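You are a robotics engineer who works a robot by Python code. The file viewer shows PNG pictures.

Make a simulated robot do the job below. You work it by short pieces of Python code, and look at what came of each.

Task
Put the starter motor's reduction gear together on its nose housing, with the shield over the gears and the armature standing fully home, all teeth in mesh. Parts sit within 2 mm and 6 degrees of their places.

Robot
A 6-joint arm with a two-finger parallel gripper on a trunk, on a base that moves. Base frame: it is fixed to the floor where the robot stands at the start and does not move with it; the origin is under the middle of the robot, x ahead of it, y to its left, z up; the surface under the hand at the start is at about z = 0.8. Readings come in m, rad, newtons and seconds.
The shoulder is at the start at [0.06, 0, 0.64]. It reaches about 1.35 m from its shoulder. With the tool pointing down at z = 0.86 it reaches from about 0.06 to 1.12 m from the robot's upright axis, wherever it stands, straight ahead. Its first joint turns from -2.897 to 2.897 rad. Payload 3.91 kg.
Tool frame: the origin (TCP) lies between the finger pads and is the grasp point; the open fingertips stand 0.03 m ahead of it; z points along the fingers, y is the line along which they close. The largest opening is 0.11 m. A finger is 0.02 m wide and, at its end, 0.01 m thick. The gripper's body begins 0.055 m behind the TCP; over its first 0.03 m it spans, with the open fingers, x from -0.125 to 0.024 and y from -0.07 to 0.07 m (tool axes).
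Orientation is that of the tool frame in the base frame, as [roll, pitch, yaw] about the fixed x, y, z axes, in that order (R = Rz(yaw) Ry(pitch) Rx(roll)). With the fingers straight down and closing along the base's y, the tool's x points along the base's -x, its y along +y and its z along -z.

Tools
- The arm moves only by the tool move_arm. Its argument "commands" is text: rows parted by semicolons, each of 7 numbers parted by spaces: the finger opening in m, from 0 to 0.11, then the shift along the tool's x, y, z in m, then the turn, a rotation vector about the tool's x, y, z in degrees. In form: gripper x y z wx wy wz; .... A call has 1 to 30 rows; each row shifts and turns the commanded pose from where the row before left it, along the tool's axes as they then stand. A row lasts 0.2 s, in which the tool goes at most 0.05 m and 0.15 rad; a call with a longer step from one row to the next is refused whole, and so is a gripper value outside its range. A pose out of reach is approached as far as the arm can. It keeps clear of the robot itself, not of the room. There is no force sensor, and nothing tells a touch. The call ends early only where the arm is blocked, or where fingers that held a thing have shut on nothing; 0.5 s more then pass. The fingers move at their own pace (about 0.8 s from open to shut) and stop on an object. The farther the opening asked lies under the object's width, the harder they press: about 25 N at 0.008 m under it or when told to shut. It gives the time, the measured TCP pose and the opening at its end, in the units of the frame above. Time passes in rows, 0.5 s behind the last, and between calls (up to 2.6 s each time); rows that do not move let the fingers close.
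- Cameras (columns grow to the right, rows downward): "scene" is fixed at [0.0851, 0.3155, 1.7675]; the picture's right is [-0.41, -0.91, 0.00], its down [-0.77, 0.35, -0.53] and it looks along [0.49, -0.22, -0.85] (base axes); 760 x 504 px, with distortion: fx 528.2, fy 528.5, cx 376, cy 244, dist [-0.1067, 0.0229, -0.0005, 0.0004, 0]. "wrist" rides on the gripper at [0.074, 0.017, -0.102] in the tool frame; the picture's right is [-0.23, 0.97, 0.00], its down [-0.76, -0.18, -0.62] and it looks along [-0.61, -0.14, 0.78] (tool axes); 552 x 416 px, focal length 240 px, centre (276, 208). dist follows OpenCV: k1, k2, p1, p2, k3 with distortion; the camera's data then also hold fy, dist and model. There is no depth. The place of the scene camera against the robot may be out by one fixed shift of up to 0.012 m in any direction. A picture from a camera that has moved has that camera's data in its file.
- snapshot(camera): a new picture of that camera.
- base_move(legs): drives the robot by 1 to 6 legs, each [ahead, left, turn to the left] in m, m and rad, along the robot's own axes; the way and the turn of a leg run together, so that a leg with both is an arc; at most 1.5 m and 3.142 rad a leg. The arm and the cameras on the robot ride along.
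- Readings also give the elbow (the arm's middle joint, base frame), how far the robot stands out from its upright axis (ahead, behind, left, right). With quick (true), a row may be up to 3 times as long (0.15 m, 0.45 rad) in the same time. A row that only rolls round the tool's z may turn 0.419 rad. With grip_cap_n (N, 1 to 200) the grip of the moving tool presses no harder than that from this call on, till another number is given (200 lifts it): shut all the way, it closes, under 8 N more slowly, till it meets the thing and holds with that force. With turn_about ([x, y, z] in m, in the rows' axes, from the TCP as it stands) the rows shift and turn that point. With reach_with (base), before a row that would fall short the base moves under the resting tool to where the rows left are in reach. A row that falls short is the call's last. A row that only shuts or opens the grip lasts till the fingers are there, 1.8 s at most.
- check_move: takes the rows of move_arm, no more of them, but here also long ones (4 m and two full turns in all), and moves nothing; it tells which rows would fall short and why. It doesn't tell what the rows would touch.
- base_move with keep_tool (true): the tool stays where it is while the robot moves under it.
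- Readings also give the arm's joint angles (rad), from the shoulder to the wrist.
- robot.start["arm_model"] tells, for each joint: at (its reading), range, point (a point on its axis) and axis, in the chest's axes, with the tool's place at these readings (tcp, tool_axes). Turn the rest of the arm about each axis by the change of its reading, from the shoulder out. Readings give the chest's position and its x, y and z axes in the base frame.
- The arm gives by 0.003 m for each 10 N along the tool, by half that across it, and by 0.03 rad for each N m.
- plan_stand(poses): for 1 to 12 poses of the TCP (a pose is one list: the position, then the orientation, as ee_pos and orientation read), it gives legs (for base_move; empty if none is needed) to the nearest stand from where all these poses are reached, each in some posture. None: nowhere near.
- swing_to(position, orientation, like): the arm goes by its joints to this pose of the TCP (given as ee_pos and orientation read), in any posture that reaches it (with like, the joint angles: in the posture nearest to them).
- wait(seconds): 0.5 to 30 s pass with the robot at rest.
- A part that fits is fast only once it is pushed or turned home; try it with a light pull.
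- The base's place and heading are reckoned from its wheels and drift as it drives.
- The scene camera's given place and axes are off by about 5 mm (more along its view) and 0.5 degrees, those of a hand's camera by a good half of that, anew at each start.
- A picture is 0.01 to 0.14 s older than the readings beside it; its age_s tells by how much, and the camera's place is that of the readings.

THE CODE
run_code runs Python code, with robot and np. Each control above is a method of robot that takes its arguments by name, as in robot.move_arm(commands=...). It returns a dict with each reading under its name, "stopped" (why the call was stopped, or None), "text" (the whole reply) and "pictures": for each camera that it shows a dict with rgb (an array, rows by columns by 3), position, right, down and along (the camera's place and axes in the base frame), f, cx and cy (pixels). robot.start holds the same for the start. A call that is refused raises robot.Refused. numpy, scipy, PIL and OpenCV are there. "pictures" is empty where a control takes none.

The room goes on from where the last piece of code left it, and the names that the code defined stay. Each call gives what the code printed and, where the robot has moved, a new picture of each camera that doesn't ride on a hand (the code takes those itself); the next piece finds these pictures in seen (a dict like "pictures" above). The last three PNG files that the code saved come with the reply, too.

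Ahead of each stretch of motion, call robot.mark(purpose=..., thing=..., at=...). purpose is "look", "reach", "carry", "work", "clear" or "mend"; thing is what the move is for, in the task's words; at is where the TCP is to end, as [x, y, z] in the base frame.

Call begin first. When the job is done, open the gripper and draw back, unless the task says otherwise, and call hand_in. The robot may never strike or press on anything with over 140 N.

Request:
begin()

```text
The code runs in /workdir/runs/start0.
clock: 0.0
ee_pos: [0.5902, -0.0621, 1.1652]
orientation: [3.141, -0.001, 3.141]
gripper_width: 0.1099
joint angles: [0.117, -0.08, 0.0, 1.482, 0.0, 1.737, -0.117]
elbow: [0.0569, 0.0005, 1.234]
robot x, y, heading: [0.0, -0.0019, 0.001]
stands out: [0.718, 0.305, 0.305, 0.305]
chest position: [0.0615, -0.0005, 0.6397]
chest axes: [[1.0, 0.0, -0.0026], [0.0, 1.0, 0.0002], [0.0026, -0.0002, 1.0]]
at 0 s; pictures: scene
```

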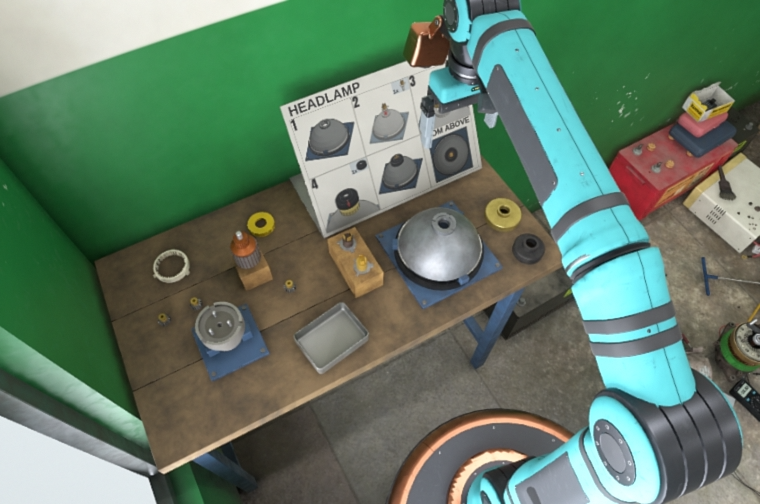

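```python
import cv2, json
from PIL import Image
print({k:(v if k not in('pictures',) else None) for k,v in robot.start.items()})
s=robot.snapshot(camera='scene'); w=robot.snapshot(camera='wrist')
P=s['pictures']['scene']; W=w['pictures']['wrist']
print({k:v for k,v in P.items() if k!='rgb'}); print({k:v for k,v in W.items() if k!='rgb'})
Image.fromarray(P['rgb'][190:400,120:400]).resize((1400,1050),Image.BICUBIC).save('s0.png')
Image.fromarray(W['rgb']).resize((1104,832),Image.BICUBIC).save('w0.png')
```

```text
{'stopped': None, 'text': 'clock: 0.0\nee_pos: [0.5902, -0.0621, 1.1652]\norientation: [3.141, -0.001, 3.141]\ngripper_width: 0.1099\njoint angles: [0.117, -0.08, 0.0, 1.482, 0.0, 1.737, -0.117]\nelbow: [0.0569, 0.0005, 1.234]\nrobot x, y, heading: [0.0, -0.0019, 0.001]\nstands out: [0.718, 0.305, 0.305, 0.305]\nchest position: [0.0615, -0.0005, 0.6397]\nchest axes: [[1.0, 0.0, -0.0026], [0.0, 1.0, 0.0002], [0.0026, -0.0002, 1.0]]', 'clock': 0.0, 'ee_pos': [0.5902, -0.0621, 1.1652], 'orientation': [3.141, -0.001, 3.141], 'gripper_width': 0.1099, 'joint angles': [0.117, -0.08, 0.0, 1.482, 0.0, 1.737, -0.117], 'elbow': [0.0569, 0.0005, 1.234], 'robot x, y, heading': [0.0, -0.0019, 0.001], 'stands out': [0.718, 0.305, 0.305, 0.305], 'chest position': [0.0615, -0.0005, 0.6397], 'chest axes': [[1.0, 0.0, -0.0026], [0.0, 1.0, 0.0002], [0.0026, -0.0002, 1.0]], 'pictures': None, 'arm_model': {'at': [0.11711, -0.07959, 0.0, 1.48248, 0.0, 1.73713, -0.11711], 'range': [[-2.86234, 2.86234], [-1.46608, 2.05949], [0.0, 0.0], [0.03491, 2.56563], [-2.86234, 2.86234], [-2.00713, 2.00713], [-3.00197, 3.00197]], 'point': [[-0.0013, 0.0001, -0.1493], [-0.0016, 0.0001, 0.0007], [-0.0161, 0.0018, 0.1779], [-0.0042, 0.0004, 0.5953], [0.1594, -0.0189, 0.6705], [0.5236, -0.0618, 0.7337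], [0.5239, -0.0618, 0.6637]], 'axis': [[0.0026, -0.0002, -1.0], [0.1169, 0.9931, 0.0001], [0.0, 0.0, 0.0], [0.1169, 0.9931, 0.0001], [0.9788, -0.1152, 0.1696], [0.1168, 0.9932, 0.0002], [0.0041, -0.0003, -1.0]], 'slides': [False, False, False, False, False, False, False], 'tcp': [0.5244, -0.0618, 0.5287], 'tool_axes': [[-1.0, 0.0001, -0.0041], [0.0001, 1.0, -0.0003], [0.0041, -0.0003, -1.0]]}}
{'position': array([0.0851, 0.3155, 1.7675]), 'right': array([-0.4084, -0.9128,  0.    ]), 'down': array([-0.7718,  0.3453, -0.5339]), 'along': array([ 0.4874, -0.2181, -0.8455]), 'f': 528.2, 'cx': 376.0, 'cy': 244.0, 'fy': 528.5, 'dist': array([-0.1067,  0.0229, -0.0005,  0.0004,  0.    ]), 'model': 'radial', 'age_s': 0.082}
{'position': array([ 0.5166, -0.0439,  1.2665]), 'right': array([ 2.286e-01,  9.735e-01, -8.000e-04]), 'down': array([ 0.7617, -0.1784,  0.6228]), 'along': array([ 0.6062, -0.1429, -0.7824]), 'f': 239.6, 'cx': 276.0, 'cy': 208.0, 'age_s': 0.094}
at 0 s; pictures: s0.png, w0.png
```

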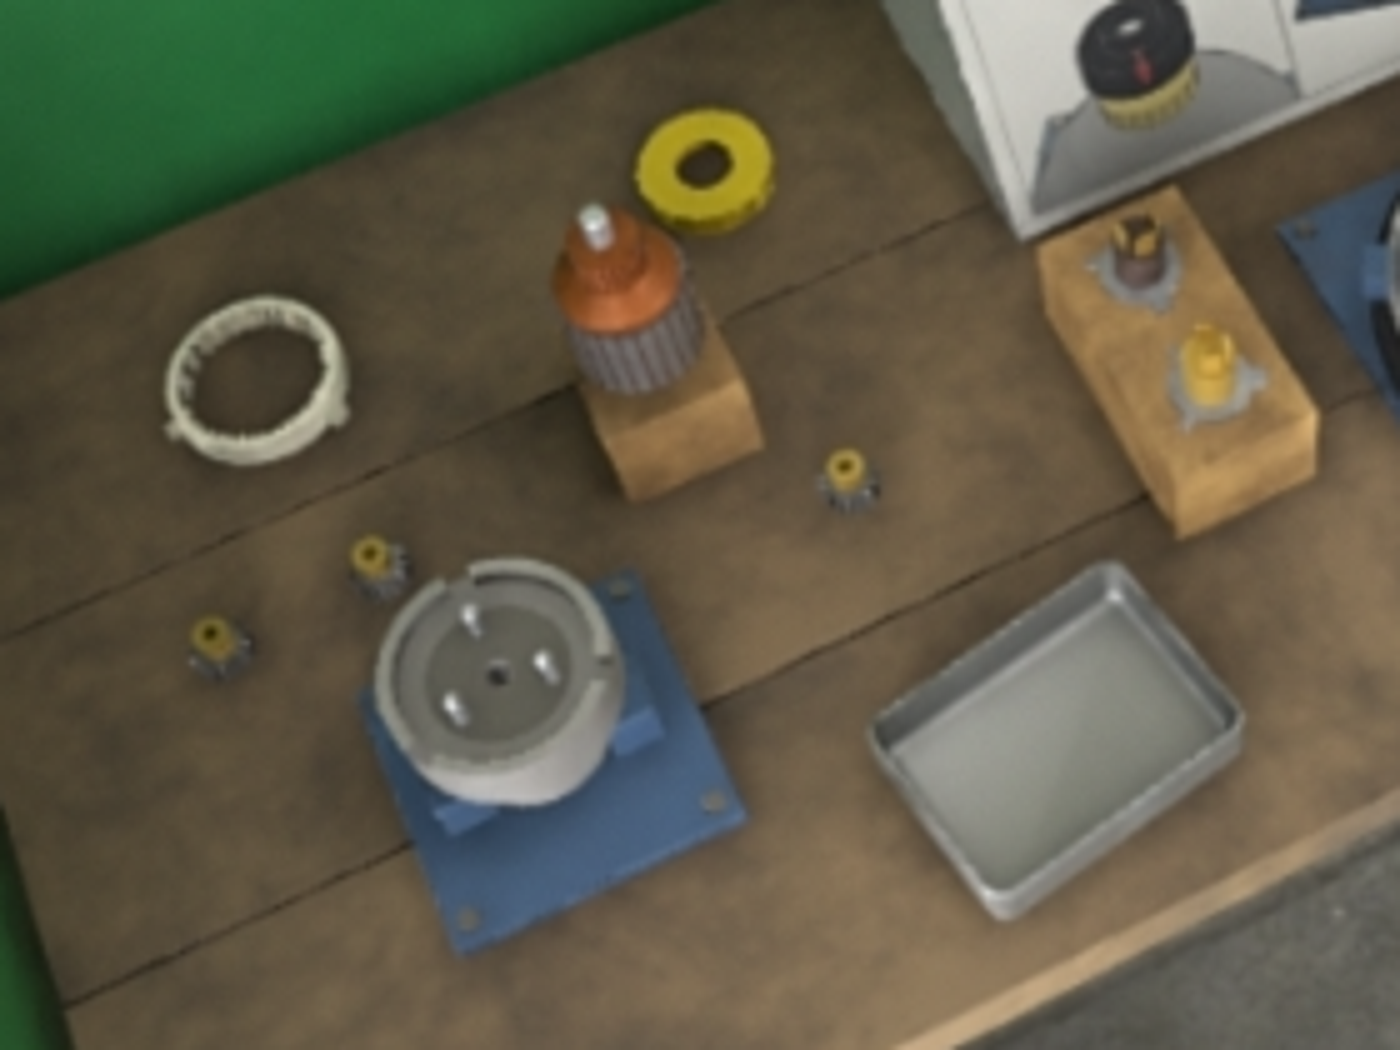

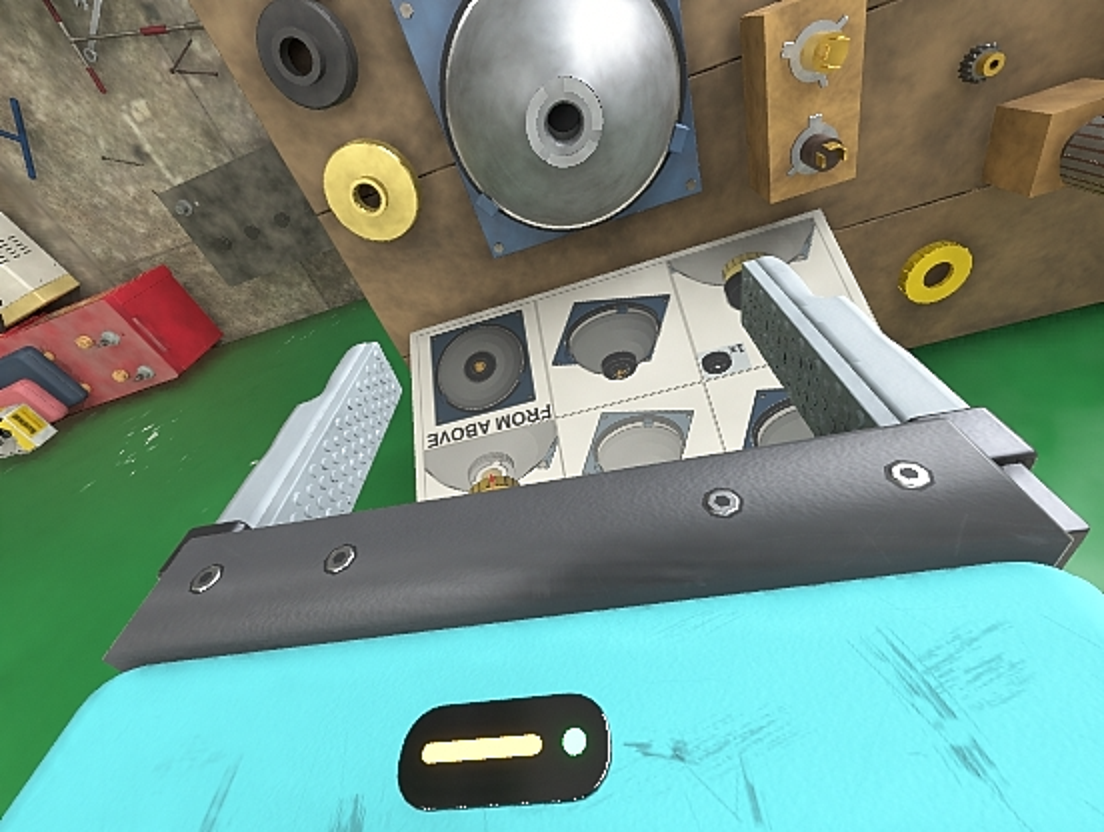

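```python
from scipy.spatial.transform import Rotation as Rot
from scipy.optimize import least_squares
def camR(P):
    M=np.array([P['right'],P['down'],P['along']],float).T
    u,_,vt=np.linalg.svd(M); return u@vt
def Kof(P): return np.array([[P['f'],0,P['cx']],[0,P.get('fy',P['f']),P['cy']],[0,0,1.]])
def ray(P,uv):
    uv=np.array(uv,float).reshape(-1,1,2)
    n=cv2.undistortPoints(uv,Kof(P),np.array(P.get('dist',np.zeros(5)),float)).reshape(-1,2)
    d=np.c_[n,np.ones(len(n))]@camR(P).T
    return d/np.linalg.norm(d,axis=1)[:,None]
def onz(P,uv,z):
    d=ray(P,uv); o=np.array(P['position'])
    return (o+d*((z-o[2])/d[:,2])[:,None]).squeeze()
def proj(P,X):
    X=np.array(X,float).reshape(-1,3)
    c=(X-P['position'])@camR(P)
    x=c[:,0]/c[:,2]; y=c[:,1]/c[:,2]
    if 'dist' in P:
        k1,k2,p1,p2,k3=P['dist']; r2=x*x+y*y; q=1+k1*r2+k2*r2*r2+k3*r2**3
        x,y=x*q+2*p1*x*y+p2*(r2+2*x*x), y*q+p1*(r2+2*y*y)+2*p2*x*y
    return np.c_[P['f']*x+P['cx'],P.get('fy',P['f'])*y+P['cy']].squeeze()
def tri(obs):
    A=np.zeros((3,3));b=np.zeros(3)
    for P,uv in obs:
        d=ray(P,uv)[0]; M=np.eye(3)-np.outer(d,d); A+=M; b+=M@P['position']
    X=np.linalg.solve(A,b)
    return X,[np.round(proj(P,X)-uv,2) for P,uv in obs]
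def crop(P,c,h,name,sc=None):
    x0=int(c[0]-h);y0=int(c[1]-h); sc=sc or int(1000/(2*h))
    im=Image.fromarray(P['rgb']).crop((x0,y0,x0+2*h,y0+2*h)).resize((2*h*sc,2*h*sc),Image.BICUBIC)
    if name: im.save(name); print(name,'origin',x0,y0,'scale',sc)
    return im
S0=P;W0=W
def s2(u,v): return (120+(u+.5)/5-.5,190+(v+.5)/5-.5)
def w2(u,v): return ((u+.5)/2-.5,(v+.5)/2-.5)
np.set_printoptions(precision=4,suppress=True)
print('planet3 top',tri([(S0,s2(845,465)),(W0,w2(994,63))]))
print('shield top',tri([(S0,s2(705,163)),(W0,w2(938,275))]))
print('block corner',tri([(S0,s2(764,445)),(W0,w2(997,104))]))
print('blue plate screw',tri([(S0,s2(1303,231)),(W0,w2(690,185))]))
for n,uv,z in [('ring',(256,372),.815),('p1',(210,634),.82),('p2',(369,553),.82),('p3',(845,465),.82),('shield',(705,163),.81),('hous',(497,665),.87),('arm',(594,215),.95),('plate',(462,955),.805),('plate',(746,820),.805),('plate',(636,565),.805),('blk',(634,500),.8),('blk',(764,445),.8)]:
    print(n,onz(S0,s2(*uv),z))
for uv in [(96,262),(162,471),(563,262),(490,167)]: print('table',onz(S0,uv,.8))
crop(S0,s2(497,680),36,'a.png');crop(S0,s2(256,380),25,'b.png');crop(S0,s2(660,290),45,'c.png')
```

```text
planet3 top (array([0.6098, 0.2705, 0.8293]), [array([1.33, 1.4 ]), array([1.24, 2.35])])
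shield top (array([0.7818, 0.2783, 0.8198]), [array([0.81, 1.43]), array([0.62, 1.74])])
block corner (array([0.6445, 0.2973, 0.8073]), [array([1.27, 1.47]), array([1.11, 2.24])])
blue plate screw (array([0.6467, 0.0512, 0.8138]), [array([1.32, 1.01]), array([1.31, 1.61])])
ring [0.7658 0.4869 0.815 ]
p1 [0.65   0.5301 0.82  ]
p2 [0.6593 0.4617 0.82  ]
p3 [0.6191 0.2714 0.82  ]
shield [0.7934 0.2785 0.81  ]
hous [0.564  0.4208 0.87  ]
arm [0.6844 0.3293 0.95  ]
plate [0.4885 0.4731 0.805 ]
plate [0.4968 0.357  0.805 ]
plate [0.6186 0.364  0.805 ]
blk [0.6505 0.3563 0.8   ]
blk [0.6532 0.2985 0.8   ]
table [0.8501 0.6438 0.8   ]
table [0.366  0.6016 0.8   ]
table [ 0.4369 -0.282   0.8   ]
table [ 0.7306 -0.2735  0.8   ]
a.png origin 183 289 scale 13
b.png origin 145 240 scale 20
c.png origin 206 202 scale 11
at 0 s; pictures: a.png, b.png, c.png
```

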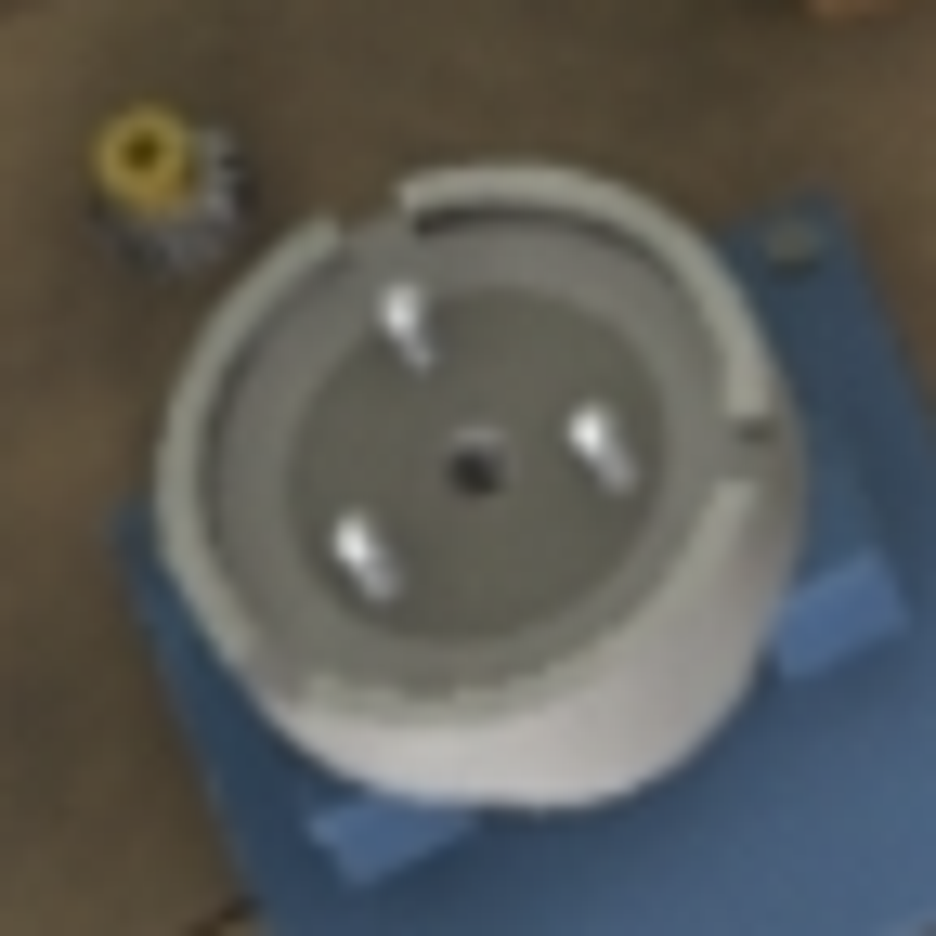

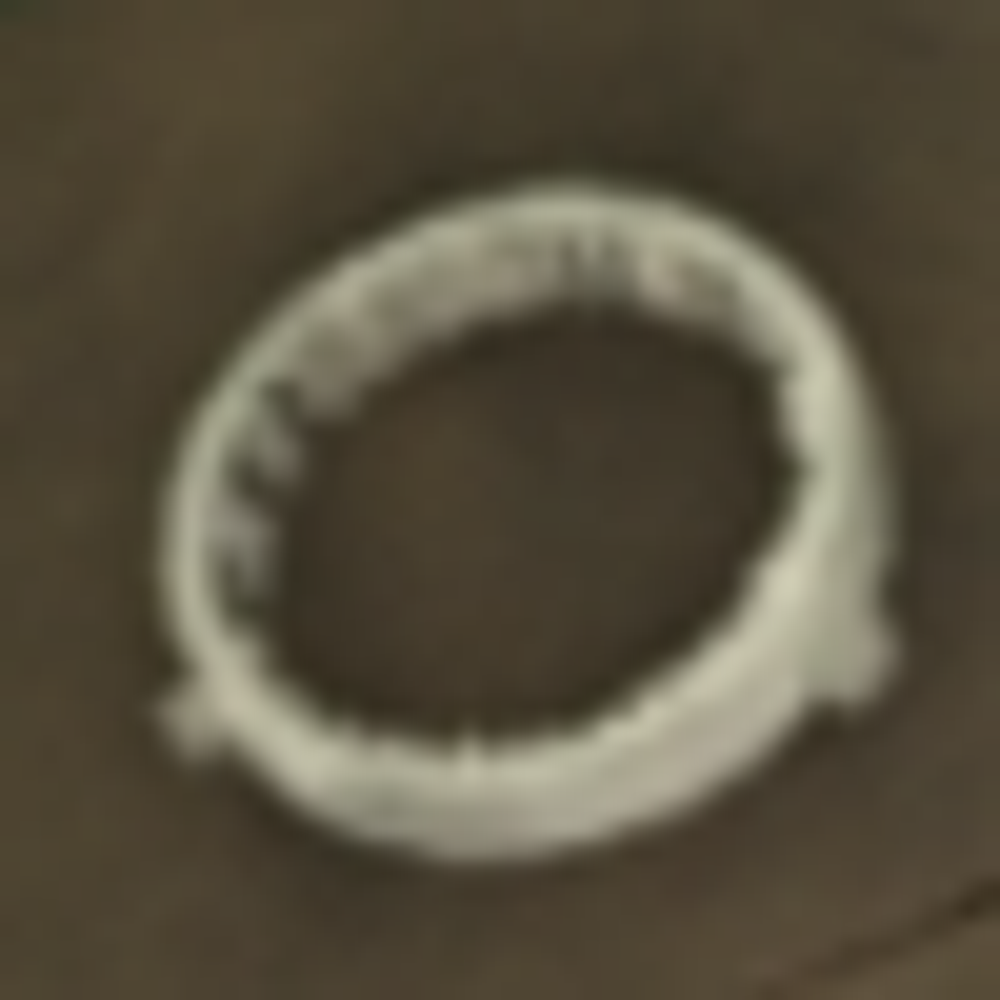

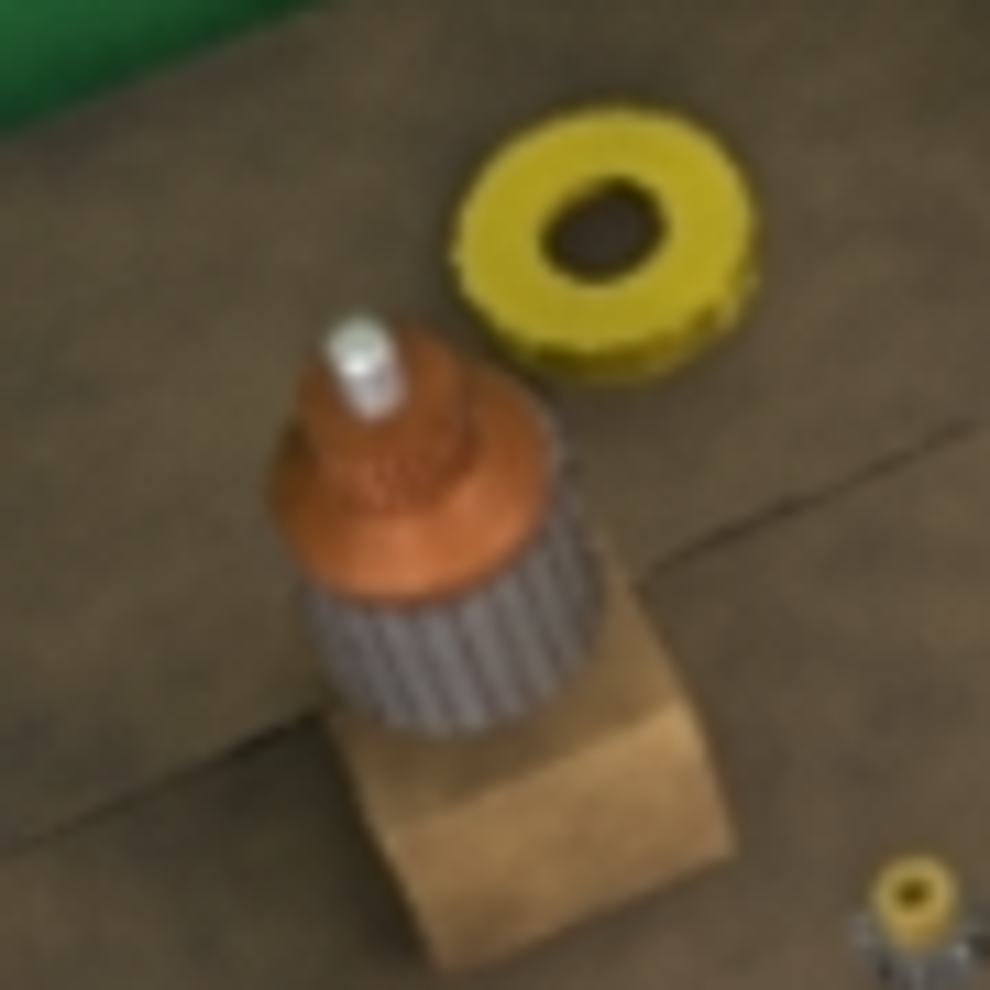

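```python
crop(S0,(460,80),80,'a.png')
Image.fromarray(S0['rgb']).resize((1520,1008),Image.BICUBIC).save('b.png')
def Rof(o): return Rot.from_euler('xyz',o).as_matrix()
R0=Rof(robot.start['orientation']);p0=np.array(robot.start['ee_pos'])
for t in [(0,0.06,0.03),(0,-0.06,0.03),(-.125,0,-.055),(-.125,0,-.085),(0.074,.017,-.102),(0,0,-.055)]:
    print(t,(proj(S0,p0+R0@t)-[380,0])*6)
crop(W0,(480,80),72,'c.png')
```

```text
a.png origin 380 0 scale 6
(0, 0.06, 0.03) [286.2952 862.701 ]
(0, -0.06, 0.03) [667.584  735.8374]
(-0.125, 0, -0.055) [296.129  275.3794]
(-0.125, 0, -0.085) [305.1565 181.567 ]
(0.074, 0.017, -0.102) [649.6181 626.2336]
(0, 0, -0.055) [524.0742 560.3814]
c.png origin 408 8 scale 6
at 0 s; pictures: a.png, b.png, c.png
```

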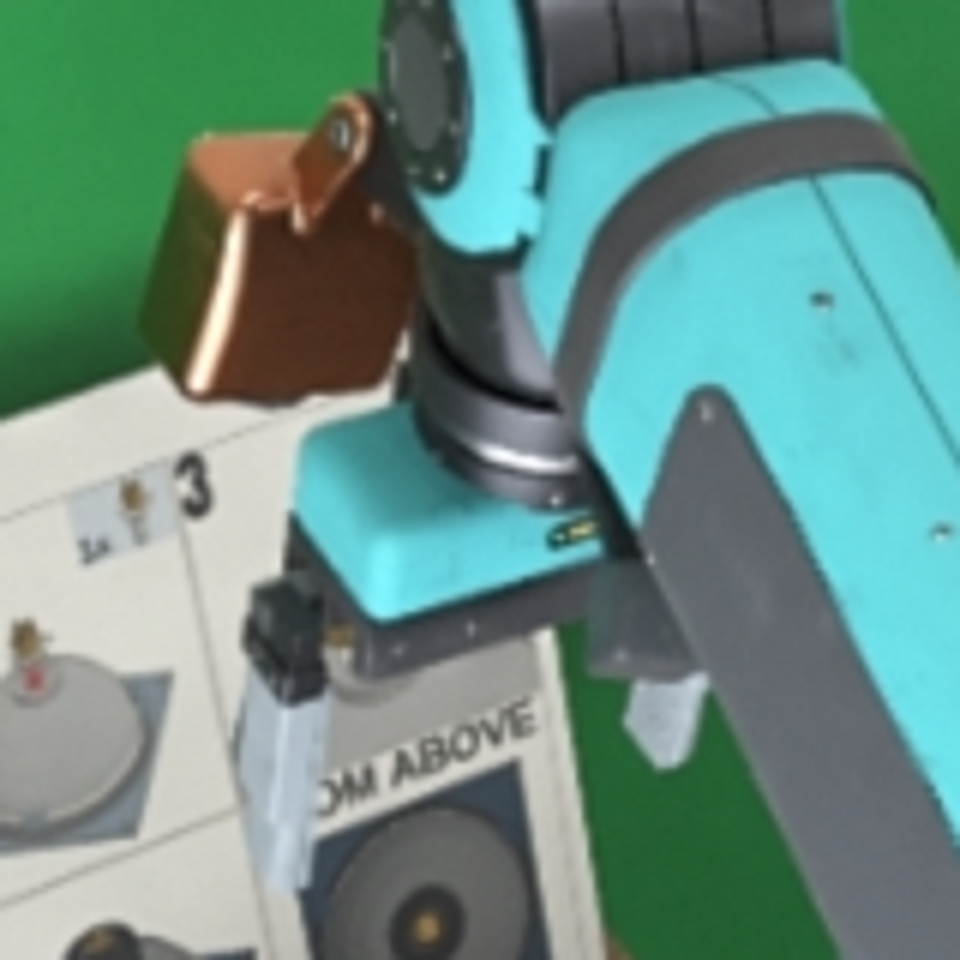

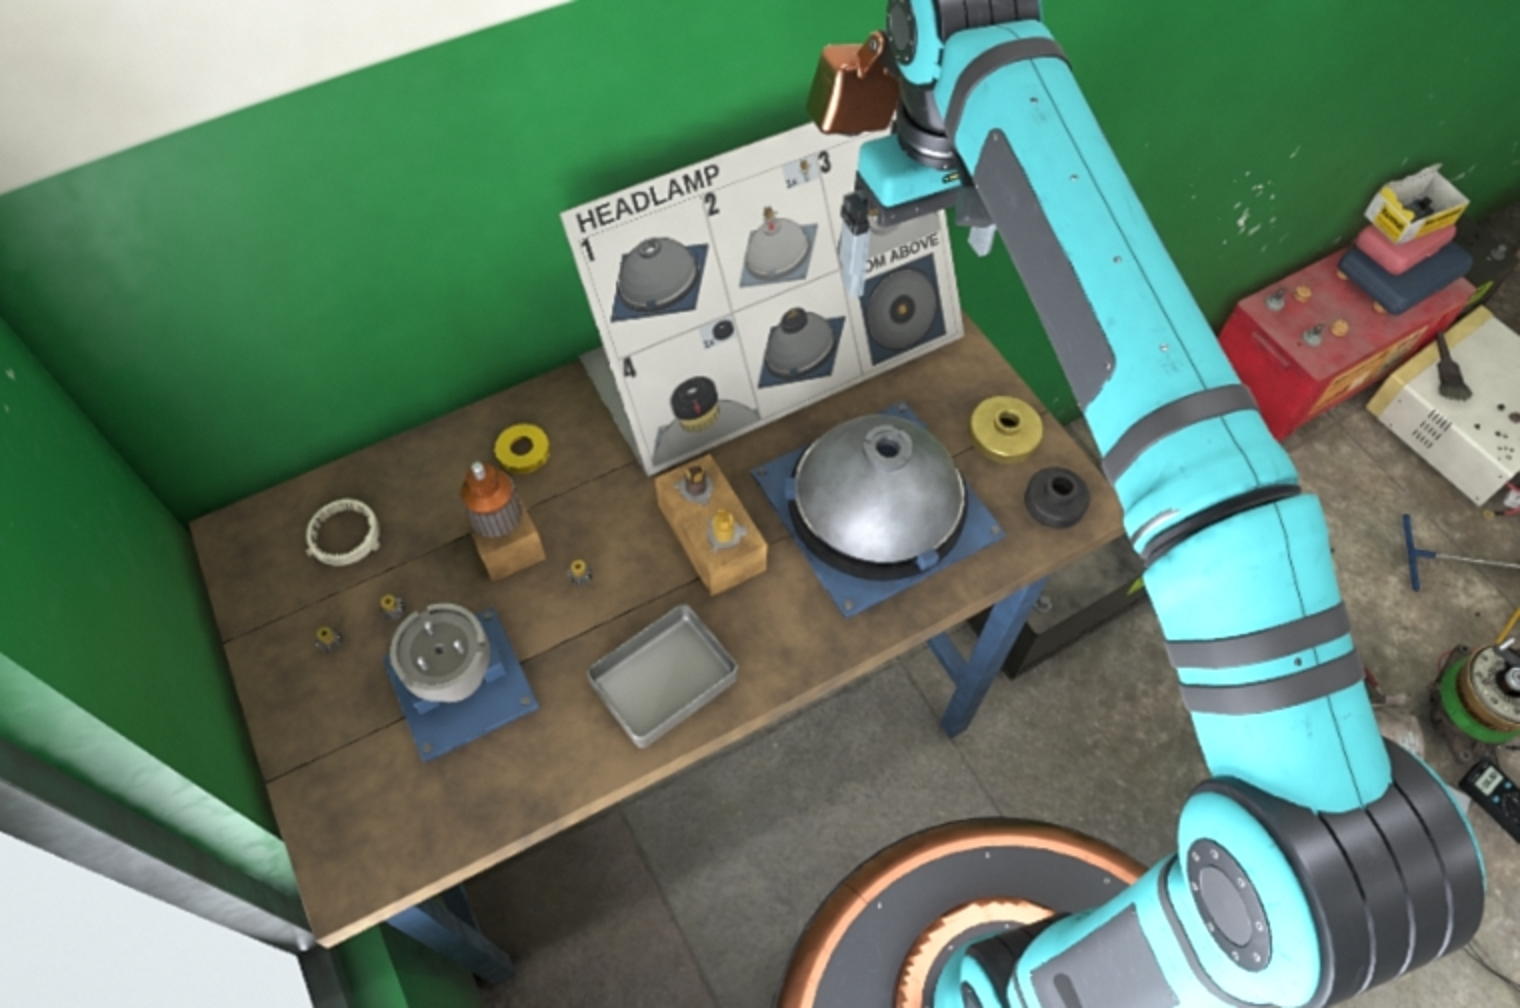

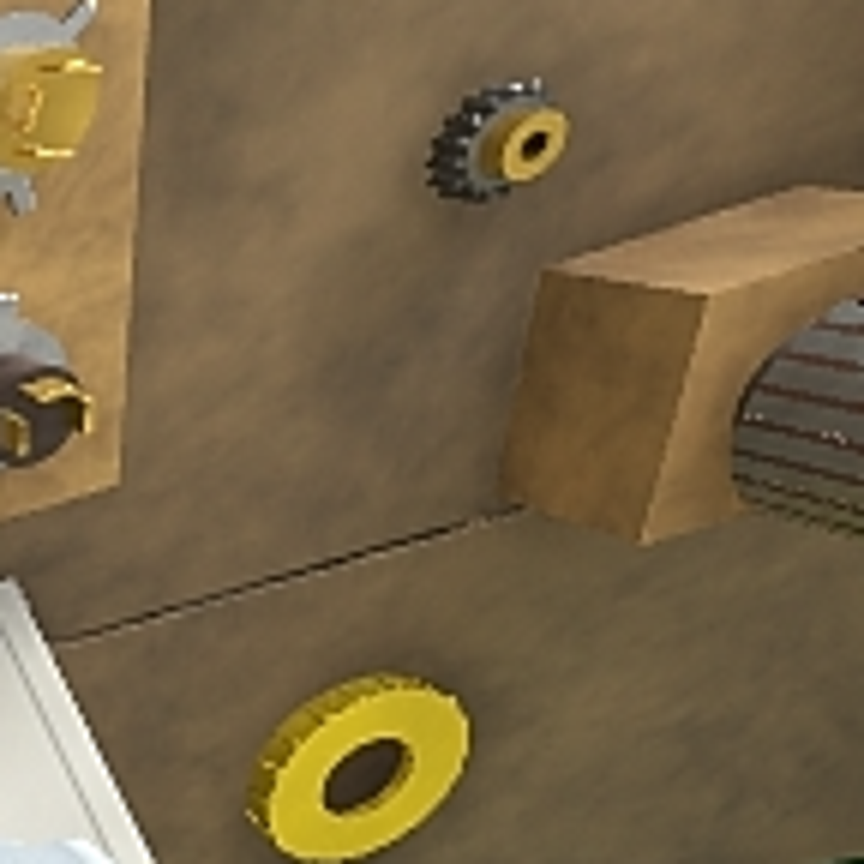

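```python
for uv in [(228,338),(365,299),(10,460)]: print('floorline W',onz(W0,w2(*uv),0))
for uv in [(1066,424),(1215,345),(1505,207)]: print('floorline S',onz(S0,w2(*uv),0))
for uv in [(915,347),(1100,303)]: print('table back W',onz(W0,w2(*uv),.8))
for uv in [(192,523),(580,356)]: print('table back S',onz(S0,w2(*uv),.8))
for z in (.8,1.,1.1,1.2): print('corner',z,onz(S0,w2(0,318),z),onz(S0,w2(150,478),z))
print('left wall floor',onz(S0,w2(385,935),0),onz(S0,w2(415,1003),0))
print('board bottom', onz(S0,w2(650,474),.8), onz(S0,w2(582,358),.8),onz(S0,w2(962,335),.8))
for z in (.95,1.0,1.05): print('board top',onz(S0,w2(561,213),z))
print(tri([(S0,w2(650,474)),(W0,w2(820,210))]))
```

```text
floorline W [ 0.9846 -1.1515  0.    ]
floorline W [ 0.9637 -0.6944  0.    ]
floorline W [ 1.2443 -2.2472  0.    ]
floorline S [ 0.9824 -0.7998  0.    ]
floorline S [ 1.0282 -1.2297  0.    ]
floorline S [ 1.0941 -2.2455  0.    ]
table back W [0.8738 0.287  0.8   ]
table back W [0.8609 0.4631 0.8   ]
table back S [0.8523 0.644  0.8   ]
table back S [0.895  0.1765 0.8   ]
corner 0.8 [1.2743 0.844  0.8   ] [0.9334 0.6817 0.8   ]
corner 1.0 [1.0285 0.7348 1.    ] [0.758 0.606 1.   ]
corner 1.1 [0.9056 0.6801 1.1   ] [0.6703 0.5682 1.1   ]
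corner 1.2 [0.7827 0.6255 1.2   ] [0.5827 0.5303 1.2   ]
left wall floor [0.572  0.7433 0.    ] [0.4539 0.7265 0.    ]
board bottom [0.7057 0.1607 0.8   ] [0.8912 0.1753 0.8   ] [ 0.7389 -0.2526  0.8   ]
board top [0.9729 0.1511 0.95  ]
board top [0.9186 0.1612 1.    ]
board top [0.8643 0.1712 1.05  ]
(array([0.6932, 0.1624, 0.8152]), [array([0.75, 0.88]), array([0.65, 1.22])])
at 0 s; pictures: none, as the robot has not moved
```

```python
def cp(o,sc): return lambda u,v:(o[0]+(u+.5)/sc-.5,o[1]+(v+.5)/sc-.5)
f=cp((183,289),13)
c=onz(S0,f(475,465),.865);print(c)
for uv in [(375,238),(757,462),(278,675),(420,360),(620,480),(380,590)]:
    d=onz(S0,f(*uv),.865)-c; print(np.hypot(*d[:2]),np.degrees(np.arctan2(d[1],d[0])))
f=cp((145,240),20)
c=onz(S0,f(510,485),.825);print(c)
for uv in [(185,712),(865,665)]:
    d=onz(S0,f(*uv),.815)-c; print(np.hypot(*d[:2]),np.degrees(np.arctan2(d[1],d[0])))
print(robot.check_move.__doc__, robot.move_arm.__doc__)
```

```text
[0.5632 0.4222 0.865 ]
0.041159855340259954 5.544289058241144
0.04097630536940943 -112.87597841074907
0.04010257056751491 119.97915412302389
0.019498543980769917 8.824855226585246
0.021559083761153702 -119.70690674612402
0.02222686763997903 126.68235794418749
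[0.7599 0.4866 0.825 ]
0.0404716097263022 98.52716542126811
0.041338471493691416 -136.5507039799544
None None
at 0 s; pictures: none, as the robot has not moved
```

```python
from scipy.interpolate import splprep, splev
from scipy.spatial.transform import Slerp
def Rpsi(psi): return Rot.from_euler('z',psi,degrees=True).as_matrix()@np.diag([-1.,1,-1])
def psiof(R): return np.degrees(np.arctan2(-R[1,0],-R[0,0]))
cmd={'p':p0.copy(),'R':Rpsi(0),'g':0.11}
LOG=[]
def rows_of(poses):
    p,R=cmd['p'].copy(),cmd['R'].copy(); rows=[]
    for q,Q,g in poses:
        d=R.T@(np.array(q)-p); w=np.degrees(Rot.from_matrix(R.T@Q).as_rotvec())
        rows.append('%.4f %.6f %.6f %.6f %.4f %.4f %.4f'%(g,*d,*w)); p,R=np.array(q,float),Q
    return '; '.join(rows)
def rep(r):
    R=Rof(r['orientation']);p=np.array(r['ee_pos'])
    print('t',r['clock'],'pos',p,'psi %.2f'%psiof(R),'err mm',np.round((p-cmd['p'])*1e3,1),'rot err deg',np.round(np.degrees(Rot.from_matrix(R@cmd['R'].T).as_rotvec()),2),'grip',r['gripper_width'],'stopped',r['stopped'])
def run(poses,**kw):
    global last
    r=robot.move_arm(commands=rows_of(poses),**kw)
    cmd['p'],cmd['R'],cmd['g']=np.array(poses[-1][0],float),poses[-1][1],poses[-1][2]
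    rep(r); last=r; LOG.append((dict(cmd),{k:v for k,v in r.items() if k!='pictures'})); return r
def path(pts,R1=None,g1=None,step=0.04,rad=0.03,rot=(0,1),grip=(0,1),n=None,start=None):
    # polyline with rounded corners, eased speed
    p,R,g=start or (cmd['p'],cmd['R'],cmd['g'])
    R1=R if R1 is None else R1; g1=g if g1 is None else g1
    V=[np.array(p,float)]+[np.array(x,float) for x in pts]; D=[V[0]]
    for i in range(1,len(V)-1):
        a,b,c=V[i-1:i+2]; la,lc=np.linalg.norm(a-b),np.linalg.norm(c-b)
        A=b+(a-b)/la*min(rad,la/2); C=b+(c-b)/lc*min(rad,lc/2)
        D+=[(1-t)**2*A+2*t*(1-t)*b+t*t*C for t in np.linspace(0,1,15)]
    D=np.array(D+[V[-1]]); s=np.r_[0,np.cumsum(np.linalg.norm(np.diff(D,axis=0),axis=1)+1e-9)]
    w=Rot.from_matrix(R.T@R1).as_rotvec(); ang=np.linalg.norm(w)
    N=n or 1
    while True:
        v=np.minimum(1,np.minimum(np.arange(N)+1,N-np.arange(N))/2.5); u=np.cumsum(v)/v.sum()
        ur=np.clip((u-rot[0])/(rot[1]-rot[0]),0,1)
        if np.diff(np.r_[0,u]).max()*s[-1]<=step and np.diff(np.r_[0,ur]).max()*ang<=0.145: break
        N+=1
    ug=np.clip((u-grip[0])/(grip[1]-grip[0]),0,1)
    return [(np.array([np.interp(a*s[-1],s,D[:,k]) for k in range(3)]),R@Rot.from_rotvec(w*b).as_matrix(),g+(g1-g)*c) for a,b,c in zip(u,ur,ug)]
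WS=[]
def wsnap(name='w.png'):
    r=robot.snapshot(camera='wrist'); W=dict(r['pictures']['wrist'])
    rr=r if 'ee_pos' in r else last
    W['tp']=np.array(rr['ee_pos']);W['tR']=Rof(rr['orientation']);W['g']=rr['gripper_width'];W['cmd']=dict(cmd);W['q']=rr['joint angles']
    WS.append(W)
    if name: Image.fromarray(W['rgb']).resize((1104,832),Image.BICUBIC).save(name)
    print('wrist pic',len(WS)-1); return W
last=robot.start
wsnap(None)
ps=path([(0.70,0.47,1.07)],Rpsi(-70),0.10,step=0.048)
print(len(ps),robot.check_move(commands=rows_of(ps))['text'])
robot.mark(purpose='reach',thing='ring gear',at=[0.757,0.487,0.85])
r=run(ps); print(r['text'], r['pictures'].keys()); W=wsnap()
```

```text
wrist pic 0
14 every row is in reach
t 3.5 pos [0.6998 0.4724 1.0691] psi -70.22 err mm [-0.2  2.4 -0.9] rot err deg [-0.23  0.14 -0.22] grip 0.1008 stopped None
clock: 3.5
ee_pos: [0.6998, 0.4724, 1.0691]
orientation: [-3.138, 0.003, 1.916]
gripper_width: 0.1008
joint angles: [-0.637, 0.356, 0.0, 1.119, -0.003, 1.667, 1.862]
elbow: [0.2621, 0.1463, 1.1809]
joints allow a turn about the tool's z of: [1.047, -4.712]
robot x, y, heading: [0.0, -0.0019, 0.001]
stands out: [0.791, 0.305, 0.572, 0.305]
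chest position: [0.0624, 0.0008, 0.6403]
chest axes: [[1.0, 0.0, -0.0039], [0.0, 1.0, -0.0022], [0.0039, 0.0022, 1.0]] dict_keys([])
wrist pic 1
at 3 s; pictures: scene, w.png
```

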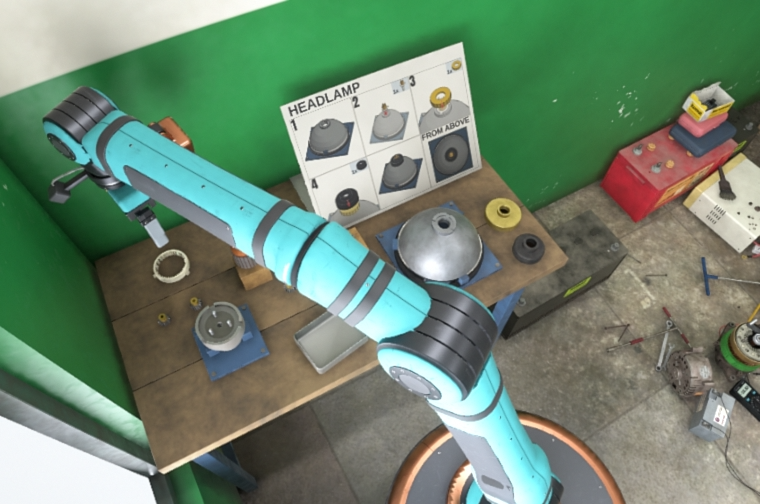

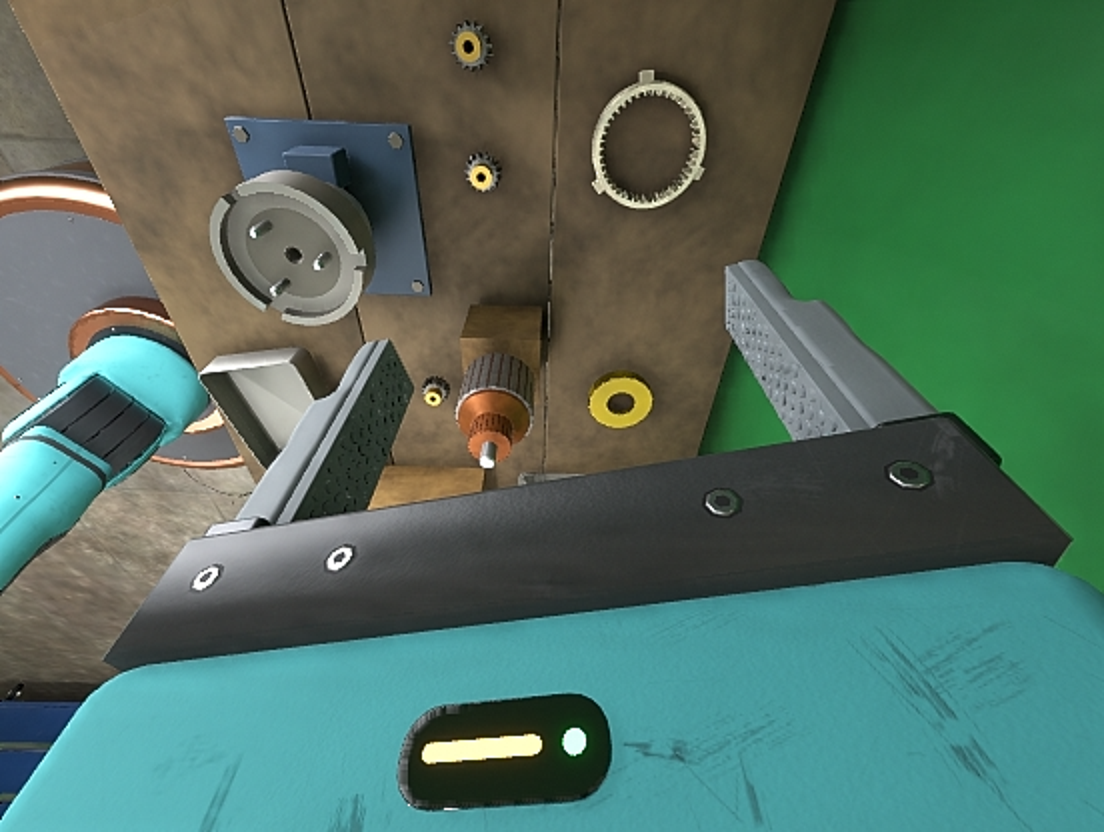

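```python
W1=WS[1]
crop(W1,(324,72),41,'a.png');crop(W1,(160,110),62,'b.png');crop(W1,(265,195),62,'c.png')
for W in WS:
    print(W['tR'].T@(W['position']-W['tp']), (W['tR'].T@camR(W)).T.ravel())
```

```text
a.png origin 283 31 scale 12
b.png origin 98 48 scale 8
c.png origin 203 133 scale 8
[ 0.0737  0.0182 -0.1012] [-0.228   0.9737  0.0011 -0.7612 -0.1776 -0.6237 -0.6071 -0.143   0.7817]
[ 0.0738  0.0169 -0.1017] [-0.2278  0.9737 -0.0005 -0.7625 -0.1787 -0.6218 -0.6055 -0.1413  0.7832]
at 3 s; pictures: a.png, b.png, c.png
```

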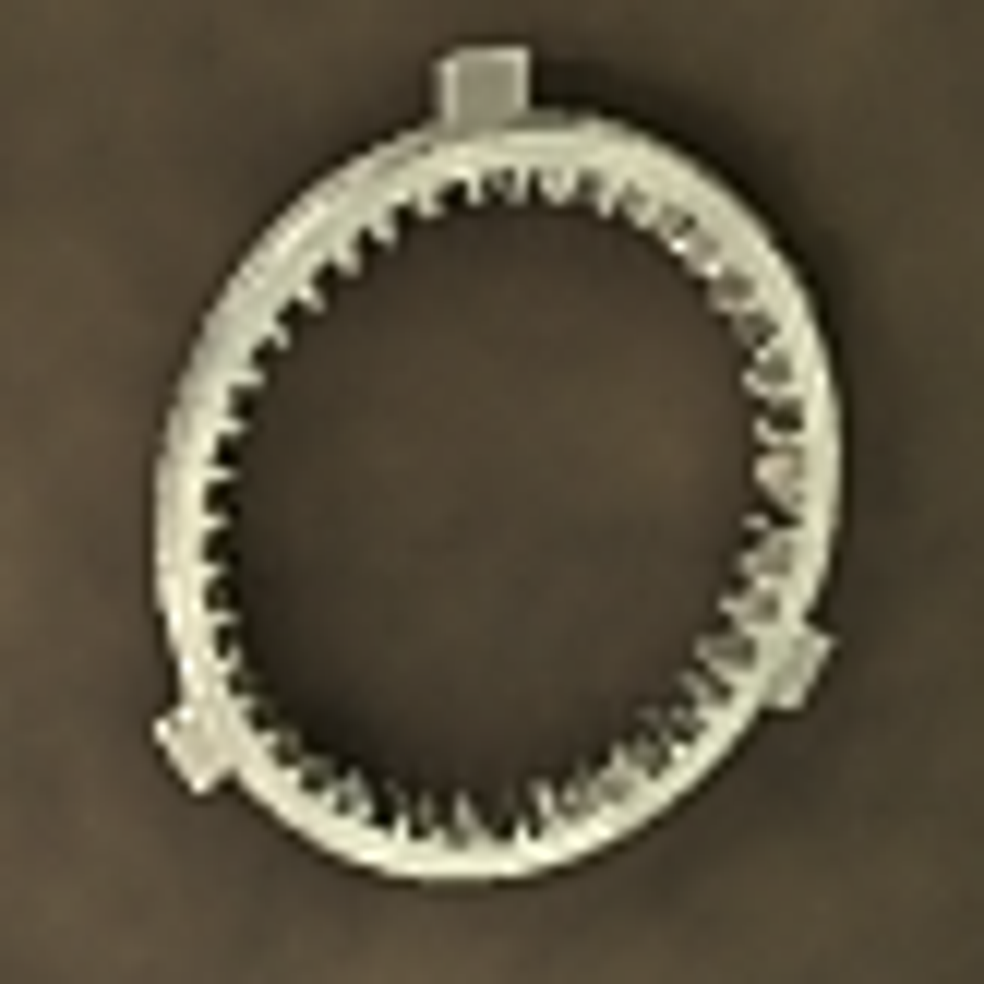

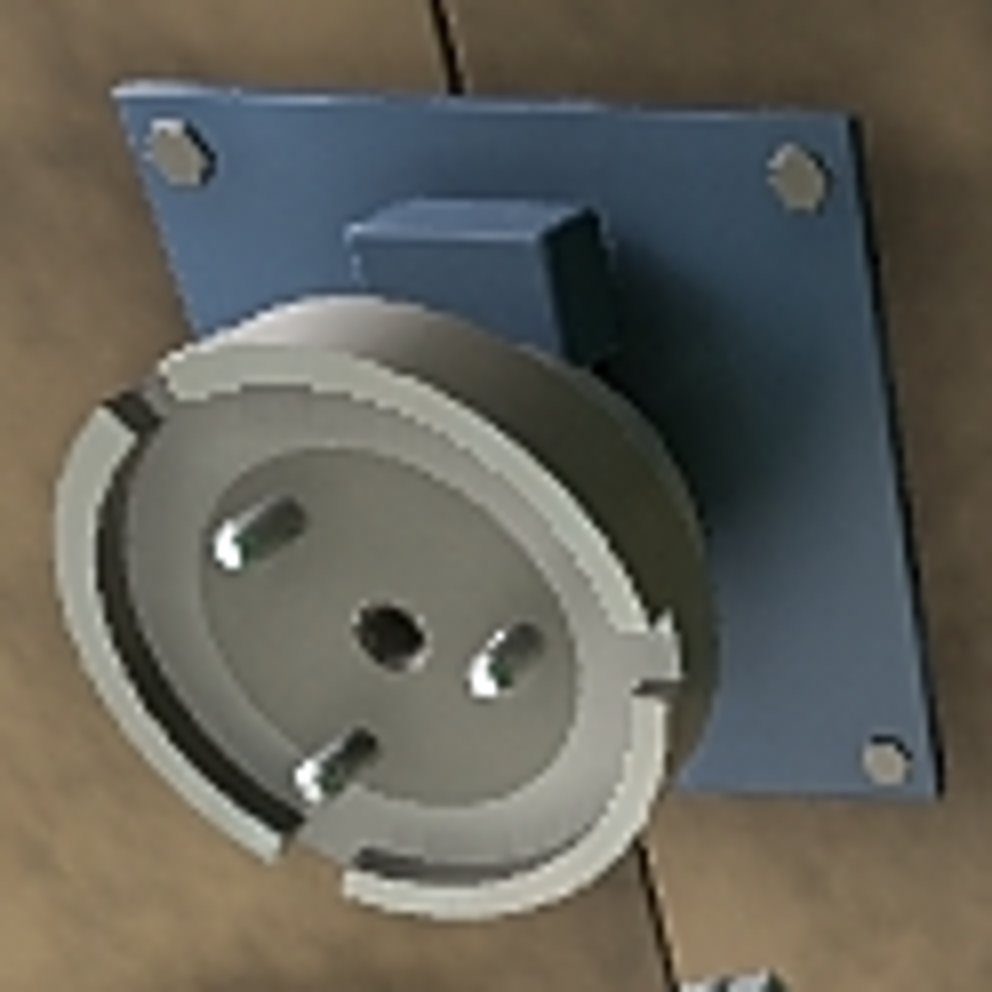

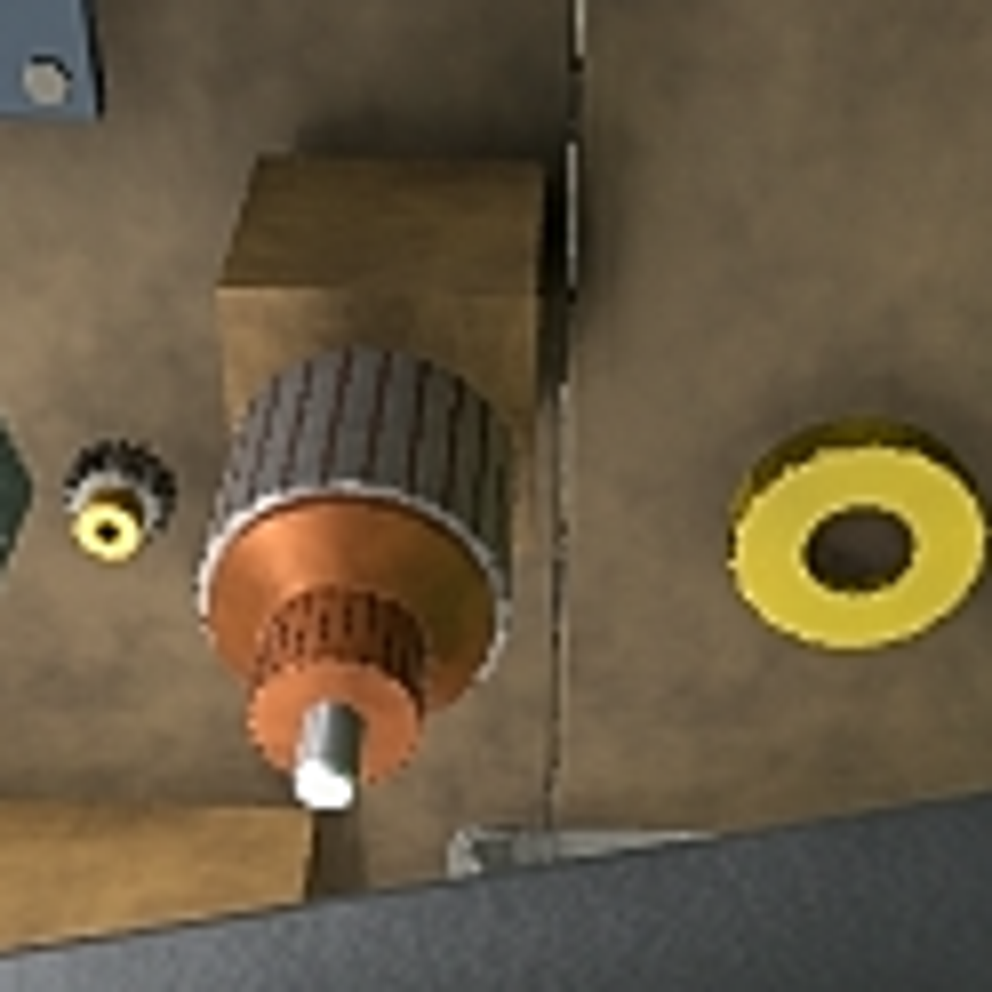

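```python
fa=cp((283,31),12);fb=cp((98,48),8);fc=cp((203,133),8);f0=cp((408,8),6);fs=cp((183,289),13);fs2=cp((206,202),11)
print('p3',tri([(W0,f0(535,146)),(W1,fc(107,531))]))
print('shield',tri([(W0,f0(368,775)),(W1,fc(860,549))]))
print('hole',tri([(S0,fs(475,465)),(W1,fb(391,637))]))
print('shaft',tri([(S0,fs2(358,342)),(W1,fc(324,792))]))
print('p3',tri([(S0,fs2(912,892)),(W1,fc(107,531))]))
print('p2',tri([(S0,fs(143,152)),(W1,w2(481,177))]))
print('p1',tri([(S0,s2(210,634)),(W1,w2(468,46))]))
print('screw',tri([(S0,fs(792,243)),(W1,fb(885,763))]))
print('blk',tri([(S0,fs2(445,972)),(W1,fc(260,157))]),tri([(S0,fs2(386,838)),(W1,fc(218,288))]))
for z in (.81,.815,.82):
    L=onz(W1,[fa(488,50),fa(815,675),fa(178,760)],z); c=L.mean(0); d=L-c
    print(z,c,np.hypot(d[:,0],d[:,1]),np.degrees(np.arctan2(d[:,1],d[:,0])))
print('table back',onz(W1,[w2(836,0),w2(700,455)],.805))
def ortho(W,c,z,h,n=900):
    # top view: x to the right, y up
    a=np.linspace(-h,h,n); X,Y=np.meshgrid(c[0]+a,c[1]-a)
    uv=proj(W,np.c_[X.ravel(),Y.ravel(),np.full(X.size,z)]).astype(np.float32).reshape(n,n,2)
    return cv2.remap(W['rgb'],uv[...,0],uv[...,1],cv2.INTER_CUBIC)
```

```text
p3 (array([0.6103, 0.276 , 0.8177]), [array([-0.31,  0.61]), array([-0.4 , -0.13])])
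shield (array([0.7845, 0.2846, 0.8084]), [array([-0.11,  0.56]), array([-0.5 , -0.27])])
hole (array([0.5497, 0.4232, 0.8863]), [array([-1.54,  1.74]), array([2.07, 3.29])])
shaft (array([0.6762, 0.3317, 0.9561]), [array([-0.46,  1.94]), array([1.79, 2.32])])
p3 (array([0.6143, 0.2749, 0.8221]), [array([-0.83,  2.01]), array([1.4, 2. ])])
p2 (array([0.6539, 0.4646, 0.8245]), [array([-1.55,  1.72]), array([1.46, 3.53])])
p1 (array([0.6446, 0.5327, 0.8266]), [array([-1.84,  1.34]), array([1.25, 4.63])])
screw (array([0.6043, 0.3766, 0.8122]), [array([-1.33,  2.  ]), array([1.6 , 2.75])])
blk (array([0.6454, 0.3607, 0.802 ]), [array([-1.13,  2.01]), array([1.49, 2.52])]) (array([0.6447, 0.36  , 0.8553]), [array([-1.02,  2.01]), array([1.62, 2.55])])
0.81 [0.7597 0.4964 0.81  ] [0.042  0.0422 0.0419] [ 104.2186  -16.1107 -136.1661]
0.815 [0.7588 0.4971 0.815 ] [0.0414 0.0416 0.0413] [ 104.2186  -16.1107 -136.1661]
0.82 [0.7578 0.4979 0.82  ] [0.0408 0.041  0.0407] [ 104.2186  -16.1107 -136.1661]
table back [[0.8505 0.5815 0.805 ]
 [0.8825 0.2244 0.805 ]]
at 3 s; pictures: none, as the robot has not moved
```

```python
robot.mark(purpose='reach',thing='ring gear',at=[0.761,0.494,0.835])
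r=run(path([(0.761,0.492,0.93),(0.761,0.492,0.885)],Rpsi(-76),0.096,step=0.045))
W=wsnap();print(r['text'])
print(W['tR'].T@(W['position']-W['tp']), (W['tR'].T@camR(W)).T.ravel())
```

```text
t 6.1 pos [0.7597 0.4917 0.8847] psi -76.12 err mm [-1.3 -0.3 -0.3] rot err deg [-0.08 -0.17 -0.12] grip 0.0979 stopped None
wrist pic 2
clock: 6.1
ee_pos: [0.7597, 0.4917, 0.8847]
orientation: [3.139, 0.002, 1.813]
gripper_width: 0.0979
joint angles: [-0.614, 0.459, 0.0, 1.3, -0.003, 1.379, 1.943]
elbow: [0.3044, 0.1762, 1.1516]
joints allow a turn about the tool's z of: [1.047, -4.887]
robot x, y, heading: [0.0, -0.0019, 0.001]
stands out: [0.841, 0.305, 0.593, 0.305]
chest position: [0.0627, 0.0009, 0.6403]
chest axes: [[1.0, 0.0, -0.0043], [0.0, 1.0, -0.0024], [0.0043, 0.0024, 1.0]]
[ 0.0728  0.0167 -0.1023] [-0.2269  0.9739  0.0005 -0.7607 -0.1768 -0.6245 -0.6081 -0.1421  0.781 ]
at 6 s; pictures: scene, w.png
```

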